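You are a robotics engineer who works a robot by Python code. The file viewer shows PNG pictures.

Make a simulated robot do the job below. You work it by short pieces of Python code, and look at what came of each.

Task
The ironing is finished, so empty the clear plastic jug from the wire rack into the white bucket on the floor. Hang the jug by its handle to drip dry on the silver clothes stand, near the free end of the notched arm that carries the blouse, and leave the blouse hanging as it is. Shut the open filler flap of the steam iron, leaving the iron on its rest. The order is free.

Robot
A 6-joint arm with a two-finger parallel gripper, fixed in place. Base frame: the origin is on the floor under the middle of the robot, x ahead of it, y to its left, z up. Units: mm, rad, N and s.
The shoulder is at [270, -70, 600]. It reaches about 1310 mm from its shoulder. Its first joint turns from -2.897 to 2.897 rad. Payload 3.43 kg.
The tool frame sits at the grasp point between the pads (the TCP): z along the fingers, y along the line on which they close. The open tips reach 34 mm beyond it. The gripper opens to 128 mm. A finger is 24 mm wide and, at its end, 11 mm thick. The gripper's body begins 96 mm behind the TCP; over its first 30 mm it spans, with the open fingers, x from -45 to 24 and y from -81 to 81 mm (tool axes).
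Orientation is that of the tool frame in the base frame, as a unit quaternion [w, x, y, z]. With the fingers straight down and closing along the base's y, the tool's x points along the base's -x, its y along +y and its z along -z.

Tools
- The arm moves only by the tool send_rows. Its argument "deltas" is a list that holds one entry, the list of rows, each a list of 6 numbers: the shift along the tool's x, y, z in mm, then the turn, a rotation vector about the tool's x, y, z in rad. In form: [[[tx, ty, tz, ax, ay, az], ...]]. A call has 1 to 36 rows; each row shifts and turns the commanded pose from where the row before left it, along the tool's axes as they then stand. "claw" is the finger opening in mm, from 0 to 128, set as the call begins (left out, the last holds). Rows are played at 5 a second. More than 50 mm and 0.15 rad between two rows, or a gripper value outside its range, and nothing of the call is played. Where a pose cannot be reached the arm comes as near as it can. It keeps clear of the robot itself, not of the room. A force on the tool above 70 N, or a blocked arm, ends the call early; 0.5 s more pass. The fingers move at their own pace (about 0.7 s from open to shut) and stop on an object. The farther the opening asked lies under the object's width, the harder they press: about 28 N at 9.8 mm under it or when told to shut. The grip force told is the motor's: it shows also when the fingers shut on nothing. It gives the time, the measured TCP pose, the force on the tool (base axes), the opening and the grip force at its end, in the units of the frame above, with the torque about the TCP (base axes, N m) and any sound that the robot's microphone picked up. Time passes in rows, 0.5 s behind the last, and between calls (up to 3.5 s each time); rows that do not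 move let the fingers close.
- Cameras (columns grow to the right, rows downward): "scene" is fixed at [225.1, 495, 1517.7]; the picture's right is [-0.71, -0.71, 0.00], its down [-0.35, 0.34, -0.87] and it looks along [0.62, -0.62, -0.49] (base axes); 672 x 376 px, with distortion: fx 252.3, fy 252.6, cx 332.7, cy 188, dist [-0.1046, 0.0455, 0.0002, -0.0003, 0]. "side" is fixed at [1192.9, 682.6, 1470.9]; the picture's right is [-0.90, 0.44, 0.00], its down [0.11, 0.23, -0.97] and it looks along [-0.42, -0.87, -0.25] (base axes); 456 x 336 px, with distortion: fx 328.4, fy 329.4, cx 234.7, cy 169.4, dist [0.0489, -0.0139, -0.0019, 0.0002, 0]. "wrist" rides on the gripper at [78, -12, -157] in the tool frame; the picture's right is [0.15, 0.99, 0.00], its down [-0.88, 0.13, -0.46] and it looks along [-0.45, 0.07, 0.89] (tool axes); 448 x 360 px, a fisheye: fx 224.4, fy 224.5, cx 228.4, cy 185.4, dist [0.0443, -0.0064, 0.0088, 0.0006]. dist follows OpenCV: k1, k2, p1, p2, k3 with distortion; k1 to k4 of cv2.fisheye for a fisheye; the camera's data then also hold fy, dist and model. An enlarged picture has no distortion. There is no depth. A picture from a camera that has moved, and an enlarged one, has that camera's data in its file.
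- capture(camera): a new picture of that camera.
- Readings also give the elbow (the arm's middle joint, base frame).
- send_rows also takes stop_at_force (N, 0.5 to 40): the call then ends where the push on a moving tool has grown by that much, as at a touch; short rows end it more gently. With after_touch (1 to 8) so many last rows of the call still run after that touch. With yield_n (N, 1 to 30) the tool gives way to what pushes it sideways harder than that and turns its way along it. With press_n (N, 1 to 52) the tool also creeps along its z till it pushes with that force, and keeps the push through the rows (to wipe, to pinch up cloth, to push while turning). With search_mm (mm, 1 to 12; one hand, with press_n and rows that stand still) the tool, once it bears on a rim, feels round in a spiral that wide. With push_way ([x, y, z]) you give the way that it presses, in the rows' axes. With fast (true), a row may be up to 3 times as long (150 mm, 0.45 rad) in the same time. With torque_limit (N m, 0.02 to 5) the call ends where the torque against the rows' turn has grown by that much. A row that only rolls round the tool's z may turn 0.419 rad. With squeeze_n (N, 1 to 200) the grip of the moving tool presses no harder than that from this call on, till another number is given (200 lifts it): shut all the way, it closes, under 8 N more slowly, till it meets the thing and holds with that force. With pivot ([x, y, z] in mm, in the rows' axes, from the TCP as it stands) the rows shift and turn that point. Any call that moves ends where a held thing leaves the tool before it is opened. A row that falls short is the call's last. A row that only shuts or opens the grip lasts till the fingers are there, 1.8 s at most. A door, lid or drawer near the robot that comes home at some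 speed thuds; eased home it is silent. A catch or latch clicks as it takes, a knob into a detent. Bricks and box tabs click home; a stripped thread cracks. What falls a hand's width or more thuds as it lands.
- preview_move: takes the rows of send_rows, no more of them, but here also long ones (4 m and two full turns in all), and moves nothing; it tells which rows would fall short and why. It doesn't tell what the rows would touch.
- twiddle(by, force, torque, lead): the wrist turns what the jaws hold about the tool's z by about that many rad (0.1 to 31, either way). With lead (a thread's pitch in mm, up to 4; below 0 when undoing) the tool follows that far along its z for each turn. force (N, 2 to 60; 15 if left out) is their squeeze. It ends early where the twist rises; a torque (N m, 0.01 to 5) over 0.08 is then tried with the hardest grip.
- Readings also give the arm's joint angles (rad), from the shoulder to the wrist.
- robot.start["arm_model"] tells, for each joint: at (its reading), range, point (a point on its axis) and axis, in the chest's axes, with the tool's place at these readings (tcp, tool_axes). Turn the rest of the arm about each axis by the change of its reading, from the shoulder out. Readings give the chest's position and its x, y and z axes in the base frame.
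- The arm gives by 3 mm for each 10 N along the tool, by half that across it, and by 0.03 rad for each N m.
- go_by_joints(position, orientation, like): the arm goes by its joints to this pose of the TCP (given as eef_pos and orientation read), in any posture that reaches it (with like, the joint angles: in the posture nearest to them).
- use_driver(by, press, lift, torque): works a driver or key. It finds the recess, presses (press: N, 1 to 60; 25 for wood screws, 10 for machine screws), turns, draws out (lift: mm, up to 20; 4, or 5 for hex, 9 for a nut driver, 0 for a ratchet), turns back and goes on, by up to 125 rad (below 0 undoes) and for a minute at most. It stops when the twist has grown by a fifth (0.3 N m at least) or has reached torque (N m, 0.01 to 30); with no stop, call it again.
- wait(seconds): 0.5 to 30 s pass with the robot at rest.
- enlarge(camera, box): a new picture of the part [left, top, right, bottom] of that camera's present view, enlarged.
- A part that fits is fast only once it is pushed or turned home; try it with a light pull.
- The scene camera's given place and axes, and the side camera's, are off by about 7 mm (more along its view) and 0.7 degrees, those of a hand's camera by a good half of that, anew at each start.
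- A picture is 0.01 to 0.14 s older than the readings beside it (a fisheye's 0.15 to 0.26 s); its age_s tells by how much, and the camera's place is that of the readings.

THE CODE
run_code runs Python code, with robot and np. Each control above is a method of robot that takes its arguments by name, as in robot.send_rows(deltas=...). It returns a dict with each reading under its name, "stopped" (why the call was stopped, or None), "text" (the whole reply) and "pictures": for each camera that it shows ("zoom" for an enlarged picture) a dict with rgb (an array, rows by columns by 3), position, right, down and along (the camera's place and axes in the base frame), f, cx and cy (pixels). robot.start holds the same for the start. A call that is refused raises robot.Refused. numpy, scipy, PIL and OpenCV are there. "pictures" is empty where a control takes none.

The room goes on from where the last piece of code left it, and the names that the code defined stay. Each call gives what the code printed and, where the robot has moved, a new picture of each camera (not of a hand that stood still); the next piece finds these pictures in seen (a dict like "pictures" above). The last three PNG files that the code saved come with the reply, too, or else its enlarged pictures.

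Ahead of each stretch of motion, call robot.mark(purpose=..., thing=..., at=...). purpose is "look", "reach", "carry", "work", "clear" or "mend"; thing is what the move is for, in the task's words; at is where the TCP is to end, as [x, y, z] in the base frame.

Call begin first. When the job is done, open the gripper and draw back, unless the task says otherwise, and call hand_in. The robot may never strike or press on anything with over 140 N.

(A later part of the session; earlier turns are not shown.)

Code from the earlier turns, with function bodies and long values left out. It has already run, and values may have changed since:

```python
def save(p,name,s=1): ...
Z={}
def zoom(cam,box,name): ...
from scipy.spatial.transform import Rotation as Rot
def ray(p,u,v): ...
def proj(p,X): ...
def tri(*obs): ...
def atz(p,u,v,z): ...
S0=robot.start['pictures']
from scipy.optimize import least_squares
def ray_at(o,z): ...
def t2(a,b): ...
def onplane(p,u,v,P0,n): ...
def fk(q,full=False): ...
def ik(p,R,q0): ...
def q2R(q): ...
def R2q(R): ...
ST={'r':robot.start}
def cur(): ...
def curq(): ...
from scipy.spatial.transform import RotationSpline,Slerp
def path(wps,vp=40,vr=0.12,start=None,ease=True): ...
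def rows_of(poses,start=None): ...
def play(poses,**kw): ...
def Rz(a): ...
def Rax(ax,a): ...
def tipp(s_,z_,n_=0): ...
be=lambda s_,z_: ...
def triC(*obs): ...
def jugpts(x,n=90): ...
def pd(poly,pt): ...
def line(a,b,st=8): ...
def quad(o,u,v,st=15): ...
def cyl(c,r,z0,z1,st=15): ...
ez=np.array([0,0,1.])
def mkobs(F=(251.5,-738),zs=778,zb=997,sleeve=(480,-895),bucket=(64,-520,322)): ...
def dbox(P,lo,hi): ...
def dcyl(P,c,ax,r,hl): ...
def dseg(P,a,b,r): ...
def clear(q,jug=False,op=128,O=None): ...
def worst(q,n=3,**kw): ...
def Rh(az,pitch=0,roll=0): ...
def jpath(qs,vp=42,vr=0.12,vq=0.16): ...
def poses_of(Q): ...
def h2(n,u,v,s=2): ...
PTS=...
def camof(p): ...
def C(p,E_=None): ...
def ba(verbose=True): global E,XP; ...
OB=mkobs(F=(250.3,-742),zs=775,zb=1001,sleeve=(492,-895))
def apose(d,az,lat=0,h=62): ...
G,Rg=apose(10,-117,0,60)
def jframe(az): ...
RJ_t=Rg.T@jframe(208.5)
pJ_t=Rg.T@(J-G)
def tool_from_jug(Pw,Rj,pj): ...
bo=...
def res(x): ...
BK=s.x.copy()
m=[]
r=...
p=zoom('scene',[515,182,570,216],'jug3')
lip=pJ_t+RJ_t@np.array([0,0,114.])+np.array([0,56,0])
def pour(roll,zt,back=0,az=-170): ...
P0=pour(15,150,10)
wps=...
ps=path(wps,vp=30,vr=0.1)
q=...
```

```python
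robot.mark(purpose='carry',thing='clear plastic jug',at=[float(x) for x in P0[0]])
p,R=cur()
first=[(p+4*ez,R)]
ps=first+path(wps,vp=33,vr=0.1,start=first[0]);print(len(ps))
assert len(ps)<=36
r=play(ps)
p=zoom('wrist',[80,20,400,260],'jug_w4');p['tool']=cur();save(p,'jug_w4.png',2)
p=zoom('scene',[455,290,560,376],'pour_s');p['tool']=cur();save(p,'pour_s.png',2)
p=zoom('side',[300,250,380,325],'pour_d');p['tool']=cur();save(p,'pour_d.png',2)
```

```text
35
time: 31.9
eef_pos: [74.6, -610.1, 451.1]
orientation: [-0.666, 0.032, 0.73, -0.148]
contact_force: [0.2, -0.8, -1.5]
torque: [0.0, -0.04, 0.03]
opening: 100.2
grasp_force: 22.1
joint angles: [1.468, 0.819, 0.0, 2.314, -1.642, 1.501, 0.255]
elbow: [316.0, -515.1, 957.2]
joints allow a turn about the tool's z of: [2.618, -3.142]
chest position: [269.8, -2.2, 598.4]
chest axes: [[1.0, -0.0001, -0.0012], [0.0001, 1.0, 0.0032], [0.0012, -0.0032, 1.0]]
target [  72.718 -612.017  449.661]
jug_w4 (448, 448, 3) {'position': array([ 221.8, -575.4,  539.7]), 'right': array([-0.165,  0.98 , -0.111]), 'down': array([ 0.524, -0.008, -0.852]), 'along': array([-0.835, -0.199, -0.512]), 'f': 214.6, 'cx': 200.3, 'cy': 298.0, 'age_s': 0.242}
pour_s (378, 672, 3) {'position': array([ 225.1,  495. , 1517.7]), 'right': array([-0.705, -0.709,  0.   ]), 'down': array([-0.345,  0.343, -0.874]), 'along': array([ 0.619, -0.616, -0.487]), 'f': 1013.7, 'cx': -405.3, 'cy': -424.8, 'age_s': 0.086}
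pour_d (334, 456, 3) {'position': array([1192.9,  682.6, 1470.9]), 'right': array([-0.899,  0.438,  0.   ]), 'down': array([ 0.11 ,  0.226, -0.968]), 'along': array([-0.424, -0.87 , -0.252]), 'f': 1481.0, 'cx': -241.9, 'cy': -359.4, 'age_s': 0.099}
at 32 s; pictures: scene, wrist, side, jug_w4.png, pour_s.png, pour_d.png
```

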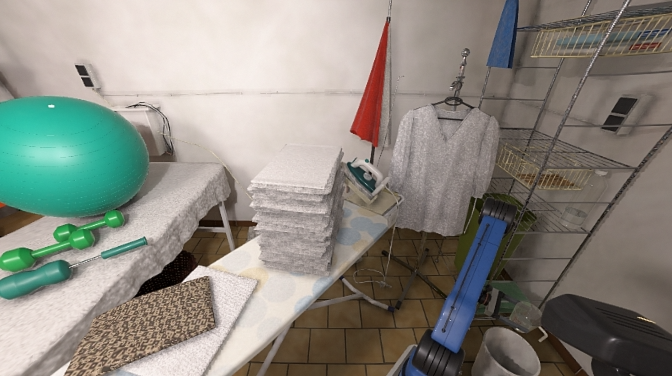

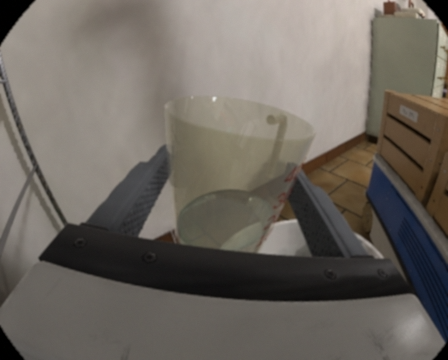

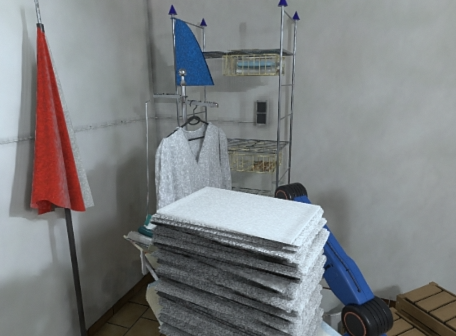

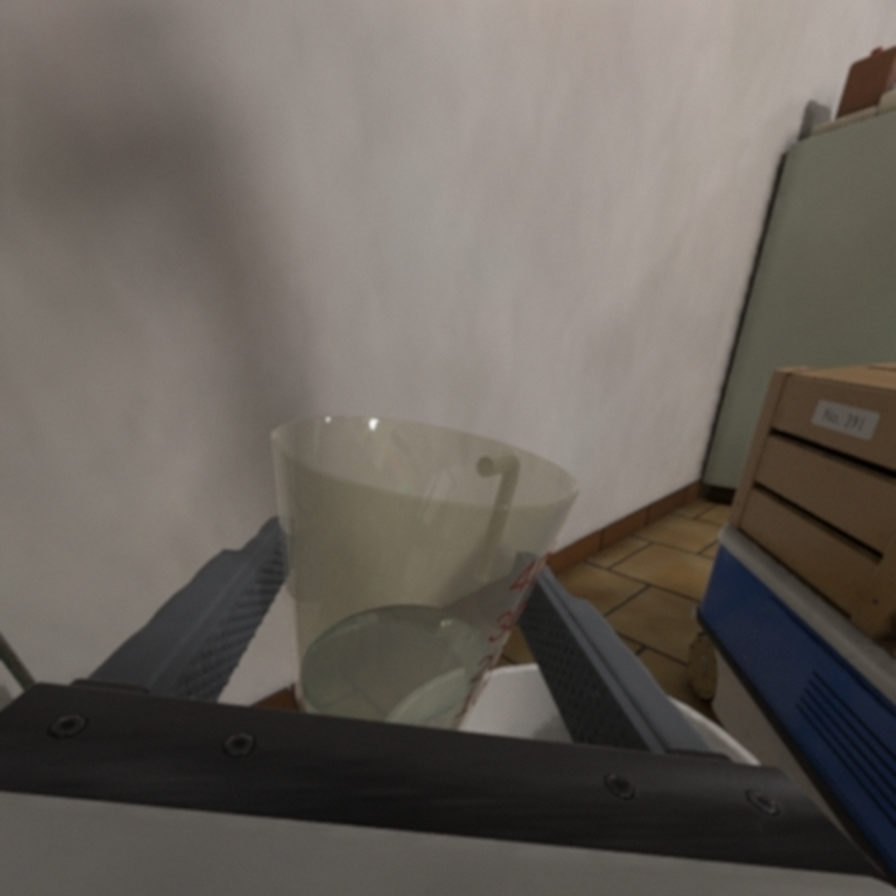

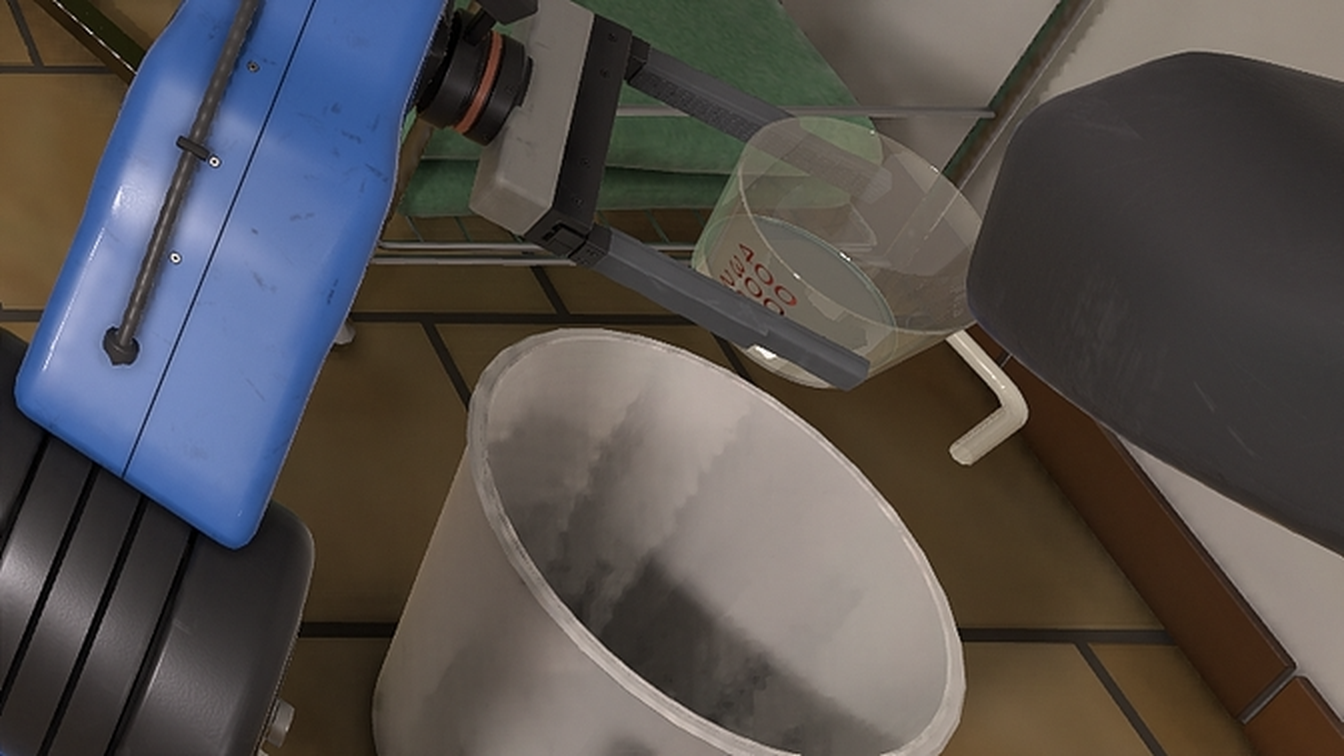

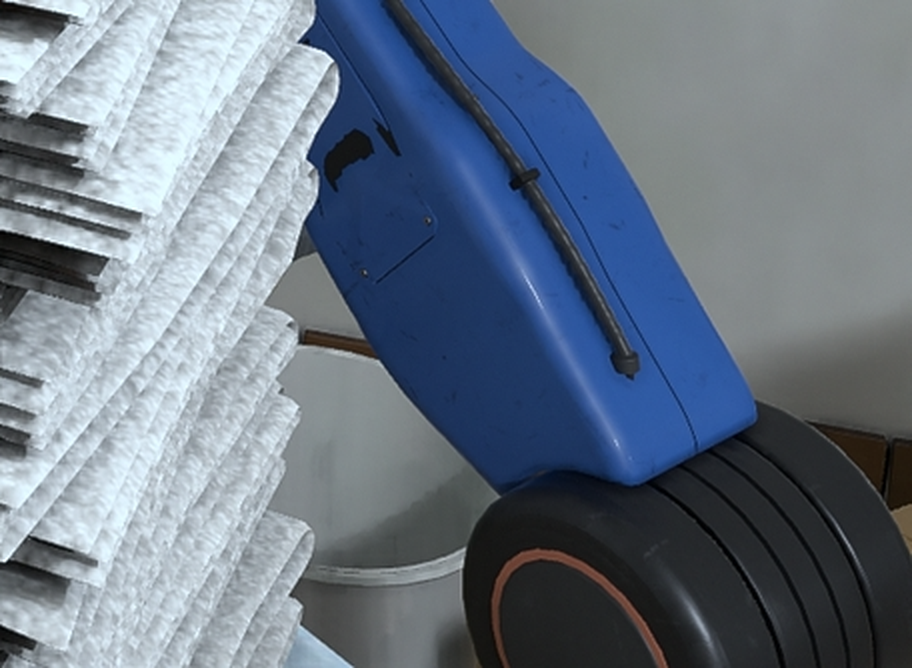

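```python
bo2=bo+[h2('jug_w4',u,v) for u,v in [(500,668),(535,666),(680,706),(720,732),(755,762),(440,685)]]
def res(x):
    o=[]
    for n,u,v in bo2:
        a,d=ray(C(n),u,v);o.append(np.linalg.norm((a+d*(x[2]-a[2])/d[2])[:2]-x[:2])-x[3])
    return o
print(np.array(res(BK)).round(0));s=least_squares(res,BK);print(s.x,s.fun.round(0));BK=s.x.copy()
OB['bucket']=(cyl(BK,BK[3]+3,150,BK[2],10),2)
rolls=[18,24,31,38,45,51,56,60,63,66,69,72,75,78,81,84,87,90,94,98,103,109,115,120,124,126]
pp=[pour(a,np.interp(a,[15,60,90,126],[150,112,108,108]),np.interp(a,[15,70,100,126],[10,18,15,5])) for a in rolls]
q=curq()
for a,(p_,R_) in zip(rolls,pp):
    q,e=ik(p_,R_,q);print(a,p_.round(0),(p_+R_@lip).round(0),q.round(2),round(e,1),worst(q,2,op=100,jug=True))
print(robot.preview_move(deltas=[rows_of(pp)])['text'])
```

```text
[ 1.  0. -1. -1.  0.  0. -0.  1. -2. -0.  0. -0. -0.  1.  1. -0. -1. -0.  0.  1. -5. -6.  1.  4.  6.  0.]
[  51.853 -534.495  301.31   111.688] [-0. -0. -2. -0.  1.  2.  1.  2. -2. -1. -1. -1.  0.  1.  1. -0. -1. -0.  0.  2. -4. -6. -1.  2.  4.  2.]
18 [  74. -612.  449.] [  54. -545.  483.] [ 1.47  0.83  2.3  -1.64  1.5   0.3 ] 0.0 [(63, 'post', 'body'), (73, 'rung', 'body')]
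24 [  75. -616.  444.] [  54. -546.  470.] [ 1.47  0.84  2.29 -1.64  1.5   0.41] 0.0 [(59, 'post', 'body'), (71, 'rung', 'body')]
31 [  75. -620.  438.] [  54. -547.  455.] [ 1.47  0.85  2.28 -1.65  1.5   0.53] 0.0 [(57, 'post', 'body'), (63, 'bucket', 'jug')]
38 [  74. -623.  432.] [  54. -548.  440.] [ 1.47  0.87  2.27 -1.65  1.5   0.66] 0.0 [(54, 'bucket', 'jug'), (57, 'post', 'body')]
45 [  74. -625.  426.] [  54. -549.  425.] [ 1.47  0.88  2.26 -1.65  1.5   0.79] 0.0 [(44, 'bucket', 'jug'), (59, 'post', 'body')]
51 [  73. -625.  421.] [  54. -550.  411.] [ 1.47  0.89  2.26 -1.65  1.5   0.9 ] 0.0 [(38, 'bucket', 'jug'), (63, 'post', 'body')]
56 [  73. -625.  417.] [  55. -550.  400.] [ 1.48  0.9   2.26 -1.65  1.5   0.99] 0.0 [(34, 'bucket', 'jug'), (68, 'post', 'body')]
60 [  72. -624.  413.] [  55. -551.  392.] [ 1.48  0.9   2.25 -1.65  1.5   1.07] 0.0 [(32, 'bucket', 'jug'), (72, 'post', 'body')]
63 [  72. -623.  413.] [  55. -551.  387.] [ 1.48  0.91  2.26 -1.65  1.5   1.12] 0.0 [(33, 'bucket', 'jug'), (74, 'post', 'body')]
66 [  72. -622.  413.] [  55. -552.  383.] [ 1.48  0.91  2.26 -1.65  1.5   1.17] 0.0 [(35, 'bucket', 'jug'), (76, 'post', 'body')]
69 [  71. -621.  412.] [  55. -552.  379.] [ 1.48  0.91  2.26 -1.65  1.5   1.23] 0.0 [(37, 'bucket', 'body'), (79, 'post', 'body')]
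72 [  71. -620.  412.] [  55. -552.  375.] [ 1.48  0.91  2.26 -1.66  1.5   1.29] 0.0 [(37, 'bucket', 'body'), (82, 'post', 'body')]
75 [  70. -617.  411.] [  55. -552.  371.] [ 1.48  0.91  2.27 -1.66  1.5   1.34] 0.0 [(36, 'bucket', 'body'), (86, 'post', 'body')]
78 [  69. -615.  411.] [  55. -551.  367.] [ 1.48  0.91  2.27 -1.66  1.5   1.4 ] 0.0 [(36, 'bucket', 'body'), (90, 'post', 'body')]
81 [  69. -612.  411.] [  55. -551.  363.] [ 1.48  0.91  2.28 -1.66  1.5   1.46] 0.0 [(35, 'bucket', 'body'), (94, 'post', 'body')]
84 [  68. -610.  410.] [  55. -551.  360.] [ 1.48  0.91  2.28 -1.66  1.51  1.52] 0.0 [(34, 'bucket', 'body'), (99, 'post', 'body')]
87 [  67. -607.  410.] [  55. -551.  356.] [ 1.48  0.91  2.29 -1.66  1.51  1.58] 0.0 [(33, 'bucket', 'body'), (102, 'post', 'fore0')]
90 [  66. -604.  409.] [  55. -550.  353.] [ 1.48  0.91  2.3  -1.66  1.51  1.64] 0.0 [(32, 'bucket', 'body'), (102, 'post', 'fore0')]
94 [  65. -599.  409.] [  55. -550.  349.] [ 1.49  0.91  2.3  -1.67  1.51  1.71] 0.0 [(30, 'bucket', 'body'), (103, 'post', 'fore0')]
98 [  64. -595.  409.] [  54. -549.  346.] [ 1.49  0.91  2.31 -1.67  1.51  1.79] 0.0 [(29, 'bucket', 'body'), (104, 'post', 'fore0')]
103 [  63. -588.  409.] [  54. -548.  342.] [ 1.49  0.91  2.33 -1.67  1.51  1.89] 0.0 [(29, 'bucket', 'body'), (106, 'post', 'fore0')]
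109 [  61. -578.  409.] [  54. -546.  338.] [ 1.49  0.91  2.35 -1.67  1.51  2.02] 0.0 [(29, 'bucket', 'body'), (108, 'post', 'fore0')]
115 [  59. -569.  409.] [  53. -544.  335.] [ 1.49  0.91  2.37 -1.68  1.51  2.14] 0.0 [(29, 'bucket', 'body'), (110, 'post', 'fore0')]
120 [  57. -560.  409.] [  53. -542.  333.] [ 1.5   0.91  2.38 -1.68  1.52  2.25] 0.0 [(31, 'bucket', 'body'), (112, 'post', 'fore0')]
124 [  56. -554.  409.] [  53. -540.  332.] [ 1.5   0.91  2.4  -1.68  1.52  2.33] 0.0 [(33, 'bucket', 'body'), (112, 'post', 'elbow')]
126 [  55. -550.  409.] [  53. -539.  332.] [ 1.5   0.91  2.4  -1.68  1.52  2.38] 0.0 [(34, 'bucket', 'body'), (112, 'post', 'elbow')]
every row is in reach
at 32 s; pictures: scene, wrist, side
```

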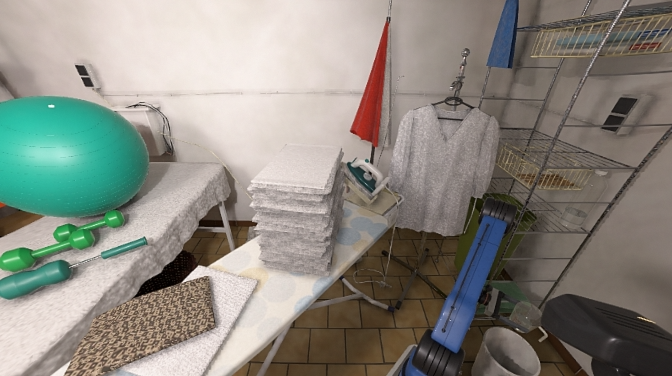

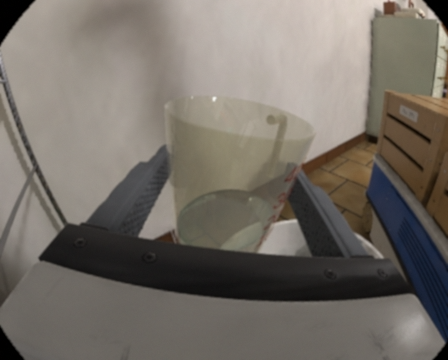

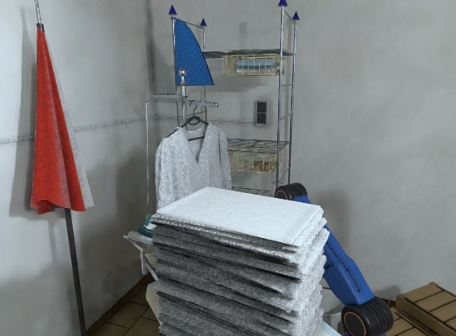

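```python
robot.mark(purpose='work',thing='clear plastic jug',at=[float(x) for x in pp[-1][0]])
r=play(pp+[pp[-1]]*8)
p=zoom('wrist',[120,40,350,250],'jug_w5');p['tool']=cur();save(p,'jug_w5.png',2)
p=zoom('scene',[465,295,550,376],'pour_s2');p['tool']=cur();save(p,'pour_s2.png',2)
p=zoom('side',[300,250,380,325],'pour_d2');p['tool']=cur();save(p,'pour_d2.png',1)
```

```text
time: 38.8
eef_pos: [53.5, -552.4, 410.4]
orientation: [0.257, -0.619, -0.387, 0.633]
contact_force: [0.3, -0.1, -0.5]
mean force: [0.04, 0.13, -0.85]
torque: [0.02, 0.06, -0.02]
opening: 99.9
grasp_force: 21.9
joint angles: [1.503, 0.904, 0.0, 2.41, -1.686, 1.52, 2.374]
elbow: [299.7, -546.7, 915.5]
joints allow a turn about the tool's z of: [0.524, -5.236]
chest position: [269.8, -2.2, 598.4]
chest axes: [[1.0, 0.0, -0.0011], [0.0, 1.0, 0.0031], [0.0011, -0.0031, 1.0]]
target [  55.455 -550.34   409.31 ]
jug_w5 (448, 448, 3) {'position': array([ 198.3, -454.8,  384.5]), 'right': array([ 0.141, -0.445, -0.884]), 'down': array([ 0.557, -0.703,  0.442]), 'along': array([-0.818, -0.555,  0.149]), 'f': 348.0, 'cx': 208.3, 'cy': 310.5, 'age_s': 0.233}
pour_s2 (378, 672, 3) {'position': array([ 225.1,  495. , 1517.7]), 'right': array([-0.705, -0.709,  0.   ]), 'down': array([-0.345,  0.343, -0.874]), 'along': array([ 0.619, -0.616, -0.487]), 'f': 1078.1, 'cx': -452.9, 'cy': -475.9, 'age_s': 0.1}
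pour_d2 (334, 456, 3) {'position': array([1192.9,  682.6, 1470.9]), 'right': array([-0.899,  0.438,  0.   ]), 'down': array([ 0.11 ,  0.226, -0.968]), 'along': array([-0.424, -0.87 , -0.252]), 'f': 1481.0, 'cx': -241.9, 'cy': -359.4, 'age_s': 0.112}
at 40 s; pictures: scene, wrist, side, jug_w5.png, pour_s2.png, pour_d2.png
```

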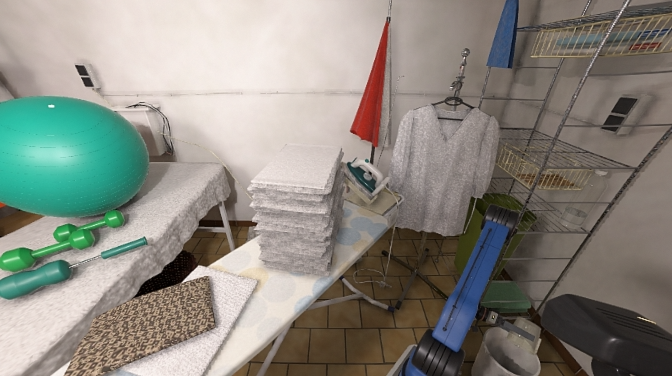

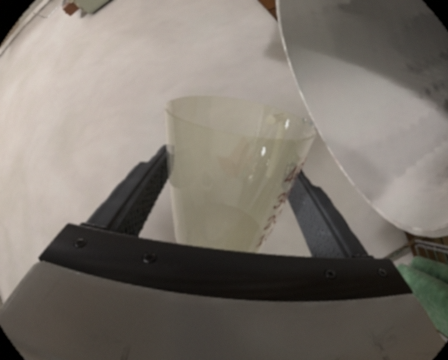

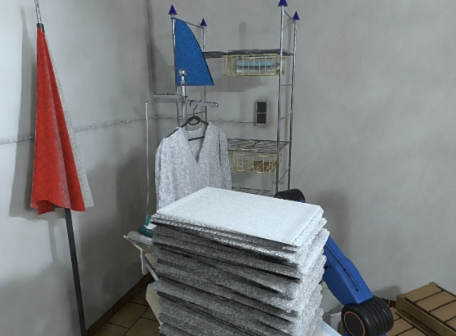

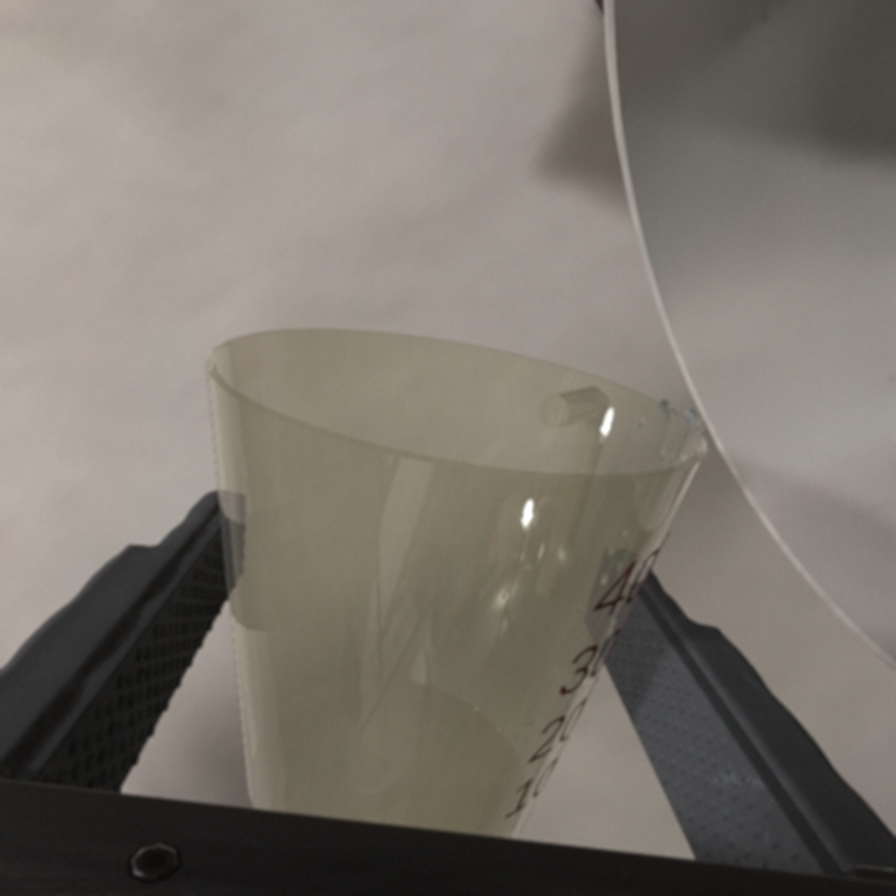

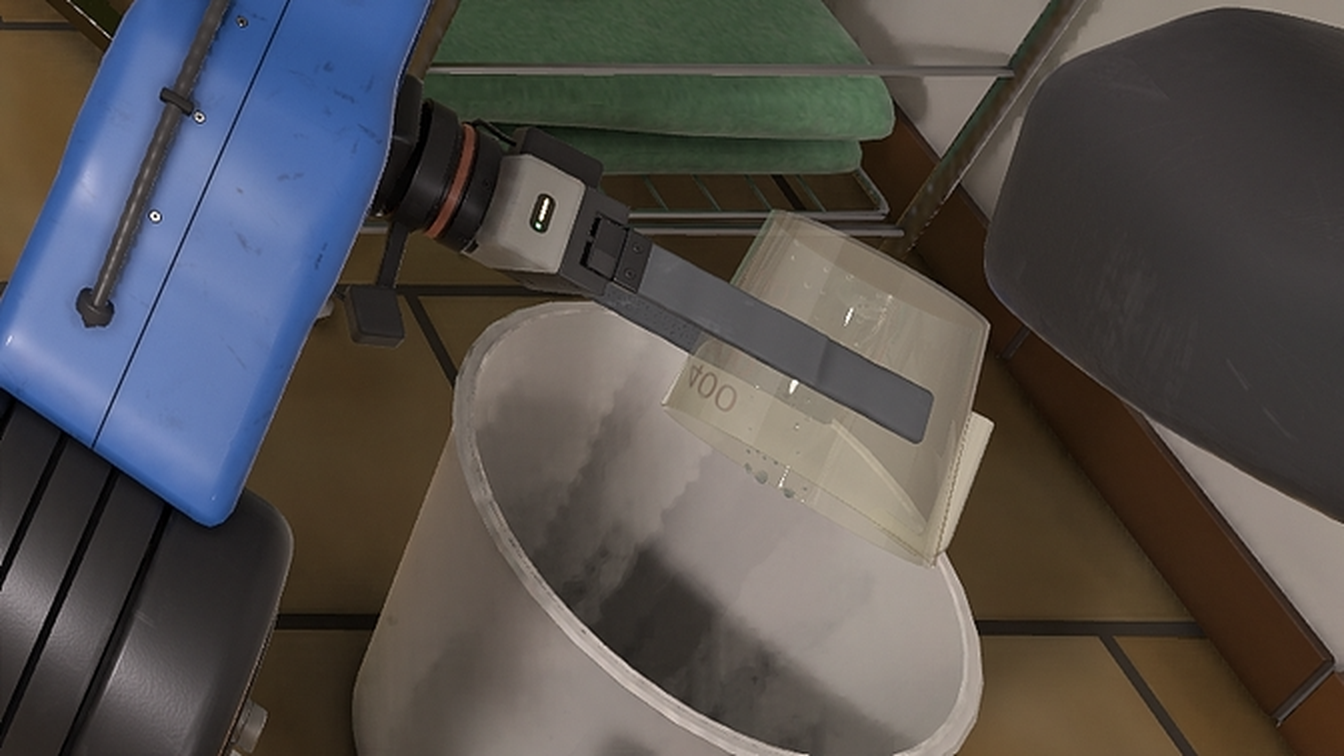

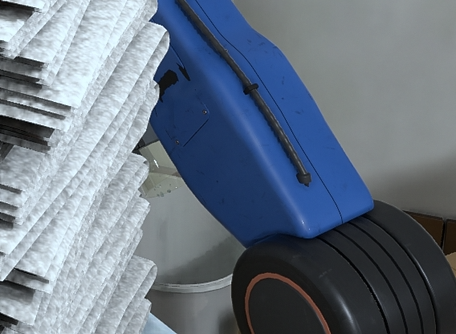

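```python
def CT(n):
    c=C(n);p,R=Z[n]['tool'];q=dict(c);q['position']=R.T@(c['position']-p)
    for k in ['right','down','along']: q[k]=R.T@c[k]
    return q
def triT(*obs): return tri(*[(CT(n),u,v) for n,u,v in obs])
hc=triT(h2('jug_w4',510,464),h2('pour_s',1013,411),h2('jug3',1000,192),h2('jug_w3',588,490),h2('jug_w5',598,398))
he=triT(h2('jug_w4',484,577),h2('pour_s',959,456),h2('jug3',886,425),h2('jug_w3',541,668),h2('pour_s2',982,416))
hr=triT(h2('jug_w4',485,466),h2('pour_s',958,336),h2('jug_w5',553,410))
print(hc,he,hr)
for X in (hc,he,hr): print(RJ_t.T@(X[0]-pJ_t))
p=zoom('side',[192,94,222,112],'bar_d');save(p,'bar_d.png',2);p=zoom('scene',[446,74,468,94],'bar_s');save(p,'bar_s.png',2)
```

```text
(array([46.4, 52.1, 79.4]), [1.9, 2.0, 3.1, 1.5, 2.1]) (array([-26.5,  52.5,  89.1]), [3.8, 2.0, 4.0, 2.7, 5.7]) (array([46.6, 32.4, 55.2]), [1.7, 3.0, 1.4])
[ 89.212  -1.905 100.748]
[93.222  0.366 27.349]
[ 58.17    0.665 102.636]
bar_d (334, 456, 3) {'position': array([1192.9,  682.6, 1470.9]), 'right': array([-0.899,  0.438,  0.   ]), 'down': array([ 0.11 ,  0.226, -0.968]), 'along': array([-0.424, -0.87 , -0.252]), 'f': 5011.3, 'cx': 649.2, 'cy': 1173.1, 'age_s': 0.112}
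bar_s (378, 672, 3) {'position': array([ 225.1,  495. , 1517.7]), 'right': array([-0.705, -0.709,  0.   ]), 'down': array([-0.345,  0.343, -0.874]), 'along': array([ 0.619, -0.616, -0.487]), 'f': 3797.1, 'cx': -1610.3, 'cy': 1814.9, 'age_s': 0.099}
at 40 s; pictures: bar_d.png, bar_s.png
```

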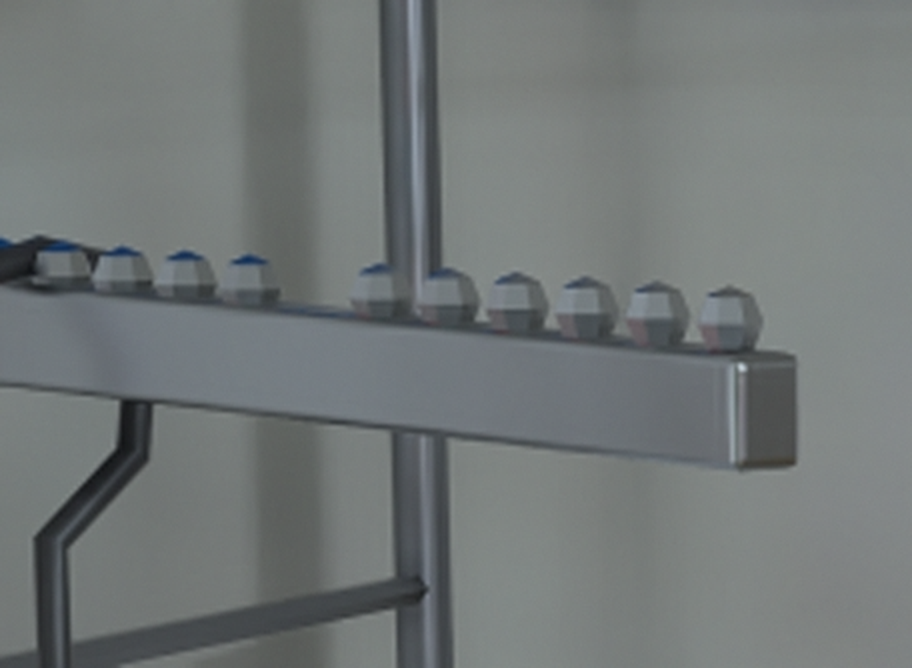

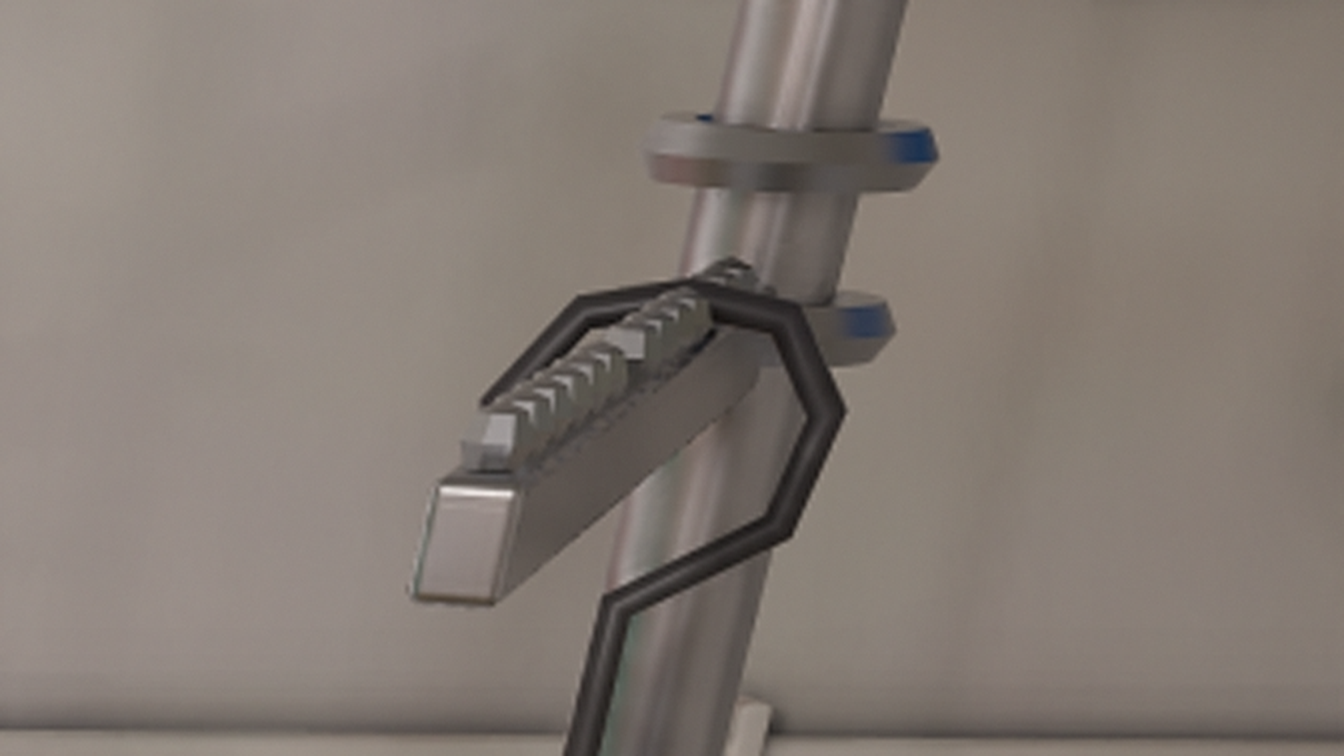

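```python
PTS['bartip']=[h2('bar_s',465,544),h2('bar_d',766,413)]
PTS['b1']=[h2('bar_s',496,440),h2('bar_d',730,319)]
PTS['b13']=[h2('bar_s',730,283),h2('arm_d',239,287)]
PTS['b7']=[h2('bar_s',627,347),h2('bar_d',250,284)]
for k in ['bartip','b1','b7','b13']: print(k,triC(*PTS[k]))
print('corners',triC(h2('bar_s',410,603),h2('bar_d',734,469)),triC(h2('bar_s',495,605),h2('bar_d',797,465)),triC(h2('bar_s',437,483),h2('bar_d',734,360)))
B1=triC(*PTS['bartip'])[0];b1=triC(*PTS['b1'])[0];b13=triC(*PTS['b13'])[0]
bdir=b1-b13;bdir[2]=0;bdir/=np.linalg.norm(bdir);hdir=np.cross(ez,bdir);haz=np.degrees(np.arctan2(hdir[1],hdir[0]));print(bdir,hdir,haz)
for u,v in [(730,319),(657,315),(586,309),(517,304),(447,298),(379,293),(250,284),(400,322),(400,432),(100,292),(100,395)]:
    X=onplane(C('bar_d'),*h2('',u,v)[1:],B1,hdir)-B1;print((u,v),round(-X@bdir,1),round(X[2],1))
c=C('pour_s');print('rod dia',27/2/c['f']*((Z['pour_s']['tool'][0]+Z['pour_s']['tool'][1]@hc[0]-c['position'])@c['along']))
c=C('jug_d');print('rod dia',33/2/c['f']*((XP['hcorner']-c['position'])@c['along']))
```

```text
bartip (array([ 646.9, -614.3, 1381.7]), [0.1, 0.1])
b1 (array([ 648.9, -621.9, 1393.9]), [0.1, 0.1])
b7 (array([ 677.4, -737.4, 1394.6]), [0.3, 0.3])
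b13 (array([ 701.4, -838.2, 1394.8]), [0.2, 0.2])
corners (array([ 652.1, -613.7, 1374. ]), [0.1, 0.1]) (array([ 641.8, -615.9, 1374.4]), [0.2, 0.2]) (array([ 652. , -613.3, 1389. ]), [0.0, 0.0])
[-0.236  0.972  0.   ] [-0.972 -0.236  0.   ] -166.35708522400992
(730, 319) 8.1 12.3
(657, 315) 25.3 12.1
(586, 309) 42.4 12.3
(517, 304) 59.3 12.3
(447, 298) 76.8 12.4
(379, 293) 94.1 12.5
(250, 284) 127.7 12.5
(400, 322) 88.9 8.6
(400, 432) 89.6 -7.2
(100, 292) 168.5 9.7
(100, 395) 169.4 -5.6
rod dia 13.543468561369867
rod dia 9.905560906536818
at 40 s; pictures: none, as the robot has not moved
```

```python
def hang(s_,t,x=68.5,z=73):
    return tool_from_jug(B1-s_*bdir,jframe(haz)@Rax([0,1,0],-t),[x,0,z])
OB['board']=(np.vstack([quad([668,-300,820],[380,0,0],[-60,700,0],25),quad([680,-340,820],[330,100,0],[70,-240,0],25),line([690,-430,820],[690,-430,300])]),12)
OB['bar']=(line(B1,B1-260*bdir),8)
HP=hang(-22,20)
wps=[(np.array([75,-570,470.]),Rh(-168,4,88)),(np.array([150,-580,560.]),Rh(-161,4,42)),(np.array([270,-572,690.]),Rh(-151,4,5)),(np.array([385,-560,880.]),Rh(-143,4,0)),(np.array([540,-535,1140.]),Rh(-136,-4,3)),hang(-70,20,68.5,80),HP]
ps=path(wps,vp=43,vr=0.14);print(len(ps))
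q=curq()
for a,b in ps:
    q,e=ik(a,b,q);print(a.round(0),q.round(2),round(e,1),worst(q,3,op=100,jug=True))
rw=np.array(rows_of(ps));print(np.linalg.norm(rw[:,:3],axis=1).max(),np.linalg.norm(rw[:,3:],axis=1).max())
print(robot.preview_move(deltas=[rows_of(ps[::-2][::-1]+[hang(34,20),hang(34,58,75.5,88)])])['text'])
```

```text
37
[  54. -554.  414.] [ 1.5   0.91  2.4  -1.69  1.52  2.32] 0.0 [(37, 'bucket', 'body'), (115, 'post', 'fore0'), (121, 'rung', 'elbow')]
[  55. -557.  422.] [ 1.5   0.89  2.4  -1.69  1.52  2.21] 0.0 [(43, 'bucket', 'body'), (118, 'post', 'fore0'), (125, 'rung', 'elbow')]
[  59. -561.  434.] [ 1.49  0.86  2.41 -1.69  1.52  2.05] 0.0 [(53, 'bucket', 'body'), (124, 'post', 'fore0'), (131, 'shelf', 'fore0')]
[  64. -565.  446.] [ 1.48  0.83  2.41 -1.69  1.52  1.89] 0.0 [(65, 'bucket', 'body'), (131, 'post', 'fore0'), (136, 'plat', 'upper')]
[  70. -568.  459.] [ 1.47  0.8   2.41 -1.68  1.51  1.72] 0.0 [(80, 'bucket', 'body'), (136, 'plat', 'upper'), (140, 'post', 'fore0')]
[  76. -570.  473.] [ 1.46  0.77  2.42 -1.68  1.51  1.56] 0.0 [(95, 'bucket', 'body'), (136, 'plat', 'upper'), (143, 'post', 'body')]
[  85. -573.  486.] [ 1.44  0.75  2.43 -1.68  1.51  1.41] 0.0 [(106, 'bucket', 'body'), (136, 'plat', 'upper'), (136, 'post', 'body')]
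[  95. -575.  500.] [ 1.42  0.72  2.44 -1.67  1.51  1.25] 0.0 [(119, 'bucket', 'body'), (130, 'post', 'body'), (136, 'plat', 'upper')]
[ 108. -577.  514.] [ 1.39  0.69  2.45 -1.67  1.51  1.09] 0.0 [(124, 'post', 'body'), (130, 'rung', 'body'), (136, 'bucket', 'body')]
[ 122. -579.  530.] [ 1.36  0.65  2.45 -1.66  1.51  0.93] 0.0 [(115, 'post', 'body'), (120, 'rung', 'body'), (136, 'plat', 'upper')]
[ 138. -580.  547.] [ 1.33  0.61  2.46 -1.64  1.5   0.75] 0.0 [(109, 'post', 'body'), (113, 'rung', 'body'), (136, 'plat', 'upper')]
[ 155. -580.  566.] [ 1.3   0.56  2.46 -1.63  1.5   0.58] 0.0 [(101, 'post', 'jug'), (113, 'rung', 'jug'), (136, 'plat', 'upper')]
[ 176. -579.  588.] [ 1.25  0.51  2.47 -1.62  1.5   0.41] 0.0 [(92, 'post', 'jug'), (101, 'rung', 'jug'), (136, 'plat', 'upper')]
[ 201. -578.  613.] [ 1.2   0.46  2.47 -1.6   1.51  0.22] 0.0 [(87, 'post', 'jug'), (92, 'rung', 'jug'), (136, 'plat', 'upper')]
[ 228. -575.  641.] [ 1.14  0.39  2.47 -1.57  1.51  0.02] 0.0 [(86, 'post', 'fing'), (91, 'rung', 'jug'), (136, 'plat', 'upper')]
[ 255. -573.  671.] [ 1.08  0.33  2.46 -1.54  1.51 -0.19] 0.0 [(85, 'post', 'fing'), (99, 'rung', 'jug'), (123, 'shelf', 'jug')]
[ 278. -571.  702.] [ 1.03  0.27  2.44 -1.52  1.52 -0.36] 0.0 [(92, 'post', 'fing'), (113, 'shelf', 'jug'), (114, 'rung', 'jug')]
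[ 301. -569.  735.] [ 0.99  0.21  2.41 -1.5   1.53 -0.46] 0.0 [(104, 'post', 'fing'), (106, 'board', 'wrist'), (114, 'shelf', 'fing')]
[ 323. -567.  772.] [ 0.94  0.15  2.37 -1.48  1.55 -0.57] 0.0 [(87, 'board', 'wrist'), (116, 'post', 'jug'), (124, 'shelf', 'jug')]
[ 345. -565.  810.] [ 0.9   0.1   2.33 -1.47  1.57 -0.68] 0.0 [(72, 'board', 'wrist'), (126, 'post', 'jug'), (136, 'plat', 'upper')]
[ 366. -562.  848.] [ 0.86  0.05  2.28 -1.46  1.59 -0.79] 0.0 [(72, 'board', 'wrist'), (136, 'plat', 'upper'), (138, 'post', 'jug')]
[ 388. -560.  885.] [ 0.82  0.02  2.23 -1.45  1.61 -0.89] 0.0 [(69, 'board', 'wrist'), (136, 'plat', 'upper'), (152, 'post', 'jug')]
[ 410. -556.  922.] [ 0.78  0.    2.17 -1.46  1.65 -0.95] 0.0 [(69, 'board', 'wrist'), (136, 'plat', 'upper'), (140, 'iron', 'wrist')]
[ 431. -553.  958.] [ 0.74 -0.01  2.11 -1.47  1.68 -1.02] 0.0 [(84, 'board', 'wrist'), (132, 'iron', 'wrist'), (136, 'plat', 'upper')]
[ 452. -549.  995.] [ 0.71 -0.02  2.05 -1.49  1.71 -1.08] 0.0 [(108, 'board', 'wrist'), (133, 'iron', 'wrist'), (136, 'plat', 'upper')]
[ 473. -545. 1032.] [ 0.67 -0.02  1.98 -1.51  1.74 -1.14] 0.0 [(135, 'iron', 'wrist'), (136, 'plat', 'upper'), (137, 'board', 'wrist')]
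[ 494. -541. 1069.] [ 0.64 -0.02  1.91 -1.54  1.77 -1.21] 0.0 [(134, 'iron', 'wrist'), (136, 'plat', 'upper'), (170, 'board', 'wrist')]
[ 517. -538. 1105.] [ 0.61 -0.01  1.84 -1.56  1.79 -1.27] 0.0 [(136, 'plat', 'upper'), (137, 'iron', 'wrist'), (188, 'stack', 'wrist')]
[ 540. -535. 1140.] [ 0.58  0.01  1.76 -1.6   1.81 -1.33] 0.0 [(136, 'plat', 'upper'), (148, 'iron', 'wrist'), (170, 'stack', 'wrist')]
[ 566. -533. 1178.] [ 0.55  0.03  1.66 -1.64  1.82 -1.45] 0.0 [(136, 'plat', 'upper'), (152, 'stack', 'wrist'), (155, 'bar', 'jug')]
[ 595. -530. 1219.] [ 0.52  0.07  1.55 -1.68  1.84 -1.58] 0.0 [(110, 'bar', 'jug'), (133, 'stack', 'fore'), (136, 'plat', 'upper')]
[ 625. -528. 1260.] [ 0.49  0.11  1.43 -1.73  1.84 -1.72] 0.0 [(66, 'bar', 'jug'), (120, 'stack', 'fore'), (136, 'plat', 'upper')]
[ 653. -527. 1296.] [ 0.47  0.16  1.31 -1.78  1.83 -1.84] 0.0 [(33, 'bar', 'jug'), (114, 'stack', 'fore'), (136, 'plat', 'upper')]
[ 677. -526. 1324.] [ 0.45  0.2   1.21 -1.82  1.81 -1.95] 0.0 [(28, 'bar', 'jug'), (112, 'stack', 'fore'), (136, 'plat', 'upper')]
[ 695. -527. 1338.] [ 0.44  0.23  1.15 -1.84  1.8  -2.02] 0.0 [(33, 'bar', 'jug'), (109, 'stack', 'fore'), (136, 'plat', 'upper')]
[ 703. -554. 1342.] [ 0.47  0.27  1.08 -1.84  1.76 -2.04] 0.0 [(16, 'bar', 'jug'), (122, 'blouse', 'fing'), (124, 'stack', 'fore')]
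[ 706. -571. 1343.] [ 0.49  0.3   1.04 -1.84  1.74 -2.05] 0.0 [(8, 'bar', 'jug'), (107, 'blouse', 'fing'), (133, 'stack', 'fore')]
50.7052520189743 0.1384654645204081
every row is in reach
at 40 s; pictures: scene, wrist, side
```

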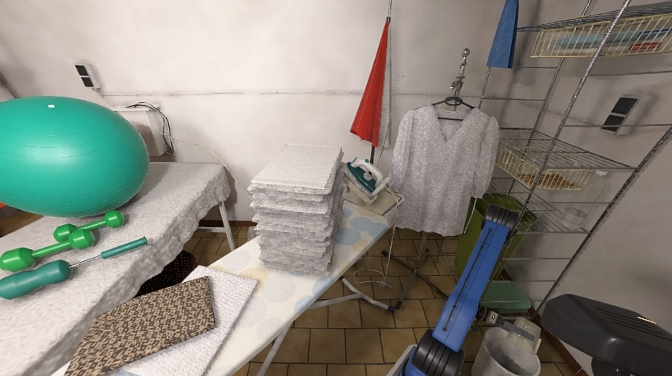

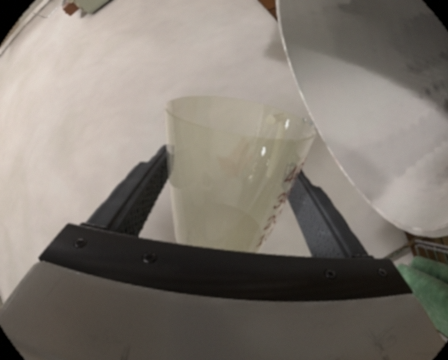

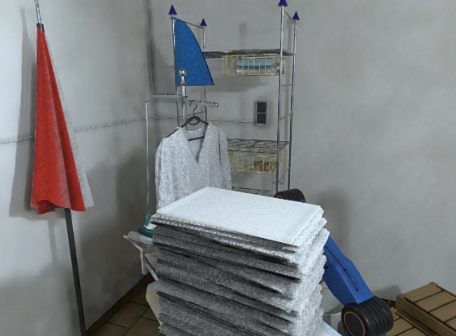

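```python
def upath(wps,vp=40,vr=0.12,tail=(.67,.33)):
    F=[cur()]+path(wps,vp=vp/12,vr=vr/12,ease=False)
    ds=[max(np.linalg.norm(b[0]-a[0])/vp,Rot.from_matrix(a[1].T@b[1]).magnitude()/vr) for a,b in zip(F[:-1],F[1:])]
    s=np.r_[0,np.cumsum(ds)];w=np.r_[.4,.75,np.ones(max(0,int(np.ceil(s[-1]-1.15-sum(tail))))),tail]
    ts=np.clip(np.cumsum(w)/w.sum()*s[-1],0,s[-1]);P=np.array([f[0] for f in F]);sl=Slerp(s,Rot.from_matrix([f[1] for f in F]))
    return [(np.array([np.interp(x,s,P[:,k]) for k in range(3)]),sl(x).as_matrix()) for x in ts]
wps[4]=(np.array([550,-535,1140.]),Rh(-136,-4,3))
ps=upath(wps,46,0.147,tail=(.75,.5,.25));print(len(ps))
q=curq();m=[]
for a,b in ps:
    q,e=ik(a,b,q);m.append(worst(q,1,op=100,jug=True)[0][:2])
print(m);assert len(ps)<=36
robot.mark(purpose='carry',thing='clear plastic jug',at=[float(x) for x in hang(34,58,75.5,88)[0]])
r=play(ps)
p=zoom('wrist',[200,70,330,190],'h_w');p['tool']=cur();save(p,'h_w.png',2)
p=zoom('scene',[425,68,480,112],'h_s');p['tool']=cur();save(p,'h_s.png',2)
p=zoom('side',[180,85,245,135],'h_d');p['tool']=cur();save(p,'h_d.png',2)
```

```text
36
[(38, 'bucket'), (44, 'bucket'), (55, 'bucket'), (69, 'bucket'), (85, 'bucket'), (98, 'bucket'), (110, 'bucket'), (125, 'bucket'), (121, 'post'), (112, 'post'), (105, 'post'), (96, 'post'), (89, 'post'), (86, 'post'), (84, 'post'), (89, 'post'), (100, 'post'), (91, 'board'), (74, 'board'), (72, 'board'), (71, 'board'), (68, 'board'), (82, 'board'), (105, 'board'), (130, 'iron'), (128, 'iron'), (132, 'iron'), (136, 'plat'), (136, 'plat'), (110, 'bar'), (71, 'bar'), (37, 'bar'), (29, 'bar'), (25, 'bar'), (13, 'bar'), (8, 'bar')]
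time: 48.0
eef_pos: [703.5, -569.0, 1344.1]
orientation: [0.738, 0.312, -0.543, 0.252]
contact_force: [-0.7, -0.1, -0.7]
torque: [0.02, -0.01, 0.01]
opening: 99.9
grasp_force: 21.9
joint angles: [0.485, 0.288, 0.0, 1.049, -1.841, 1.744, -2.044]
elbow: [451.9, -167.9, 1136.8]
joints allow a turn about the tool's z of: [5.061, -0.873]
chest position: [271.6, -1.2, 597.6]
chest axes: [[1.0, -0.0001, -0.0017], [0.0001, 1.0, 0.0016], [0.0017, -0.0016, 1.0]]
target [ 706.133 -571.456 1343.237]
h_w (448, 448, 3) {'position': array([ 833.4, -459. , 1383.1]), 'right': array([-0.66 ,  0.677,  0.326]), 'down': array([-0.05 ,  0.394, -0.918]), 'along': array([-0.75 , -0.622, -0.226]), 'f': 675.3, 'cx': 93.0, 'cy': 418.0, 'age_s': 0.231}
h_s (378, 672, 3) {'position': array([ 225.1,  495. , 1517.7]), 'right': array([-0.705, -0.709,  0.   ]), 'down': array([-0.345,  0.343, -0.874]), 'along': array([ 0.619, -0.616, -0.487]), 'f': 1972.1, 'cx': -638.0, 'cy': 984.5, 'age_s': 0.108}
h_d (334, 456, 3) {'position': array([1192.9,  682.6, 1470.9]), 'right': array([-0.899,  0.438,  0.   ]), 'down': array([ 0.11 ,  0.226, -0.968]), 'along': array([-0.424, -0.87 , -0.252]), 'f': 2214.2, 'cx': 377.1, 'cy': 564.4, 'age_s': 0.088}
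at 48 s; pictures: scene, wrist, side, h_w.png, h_s.png, h_d.png
```

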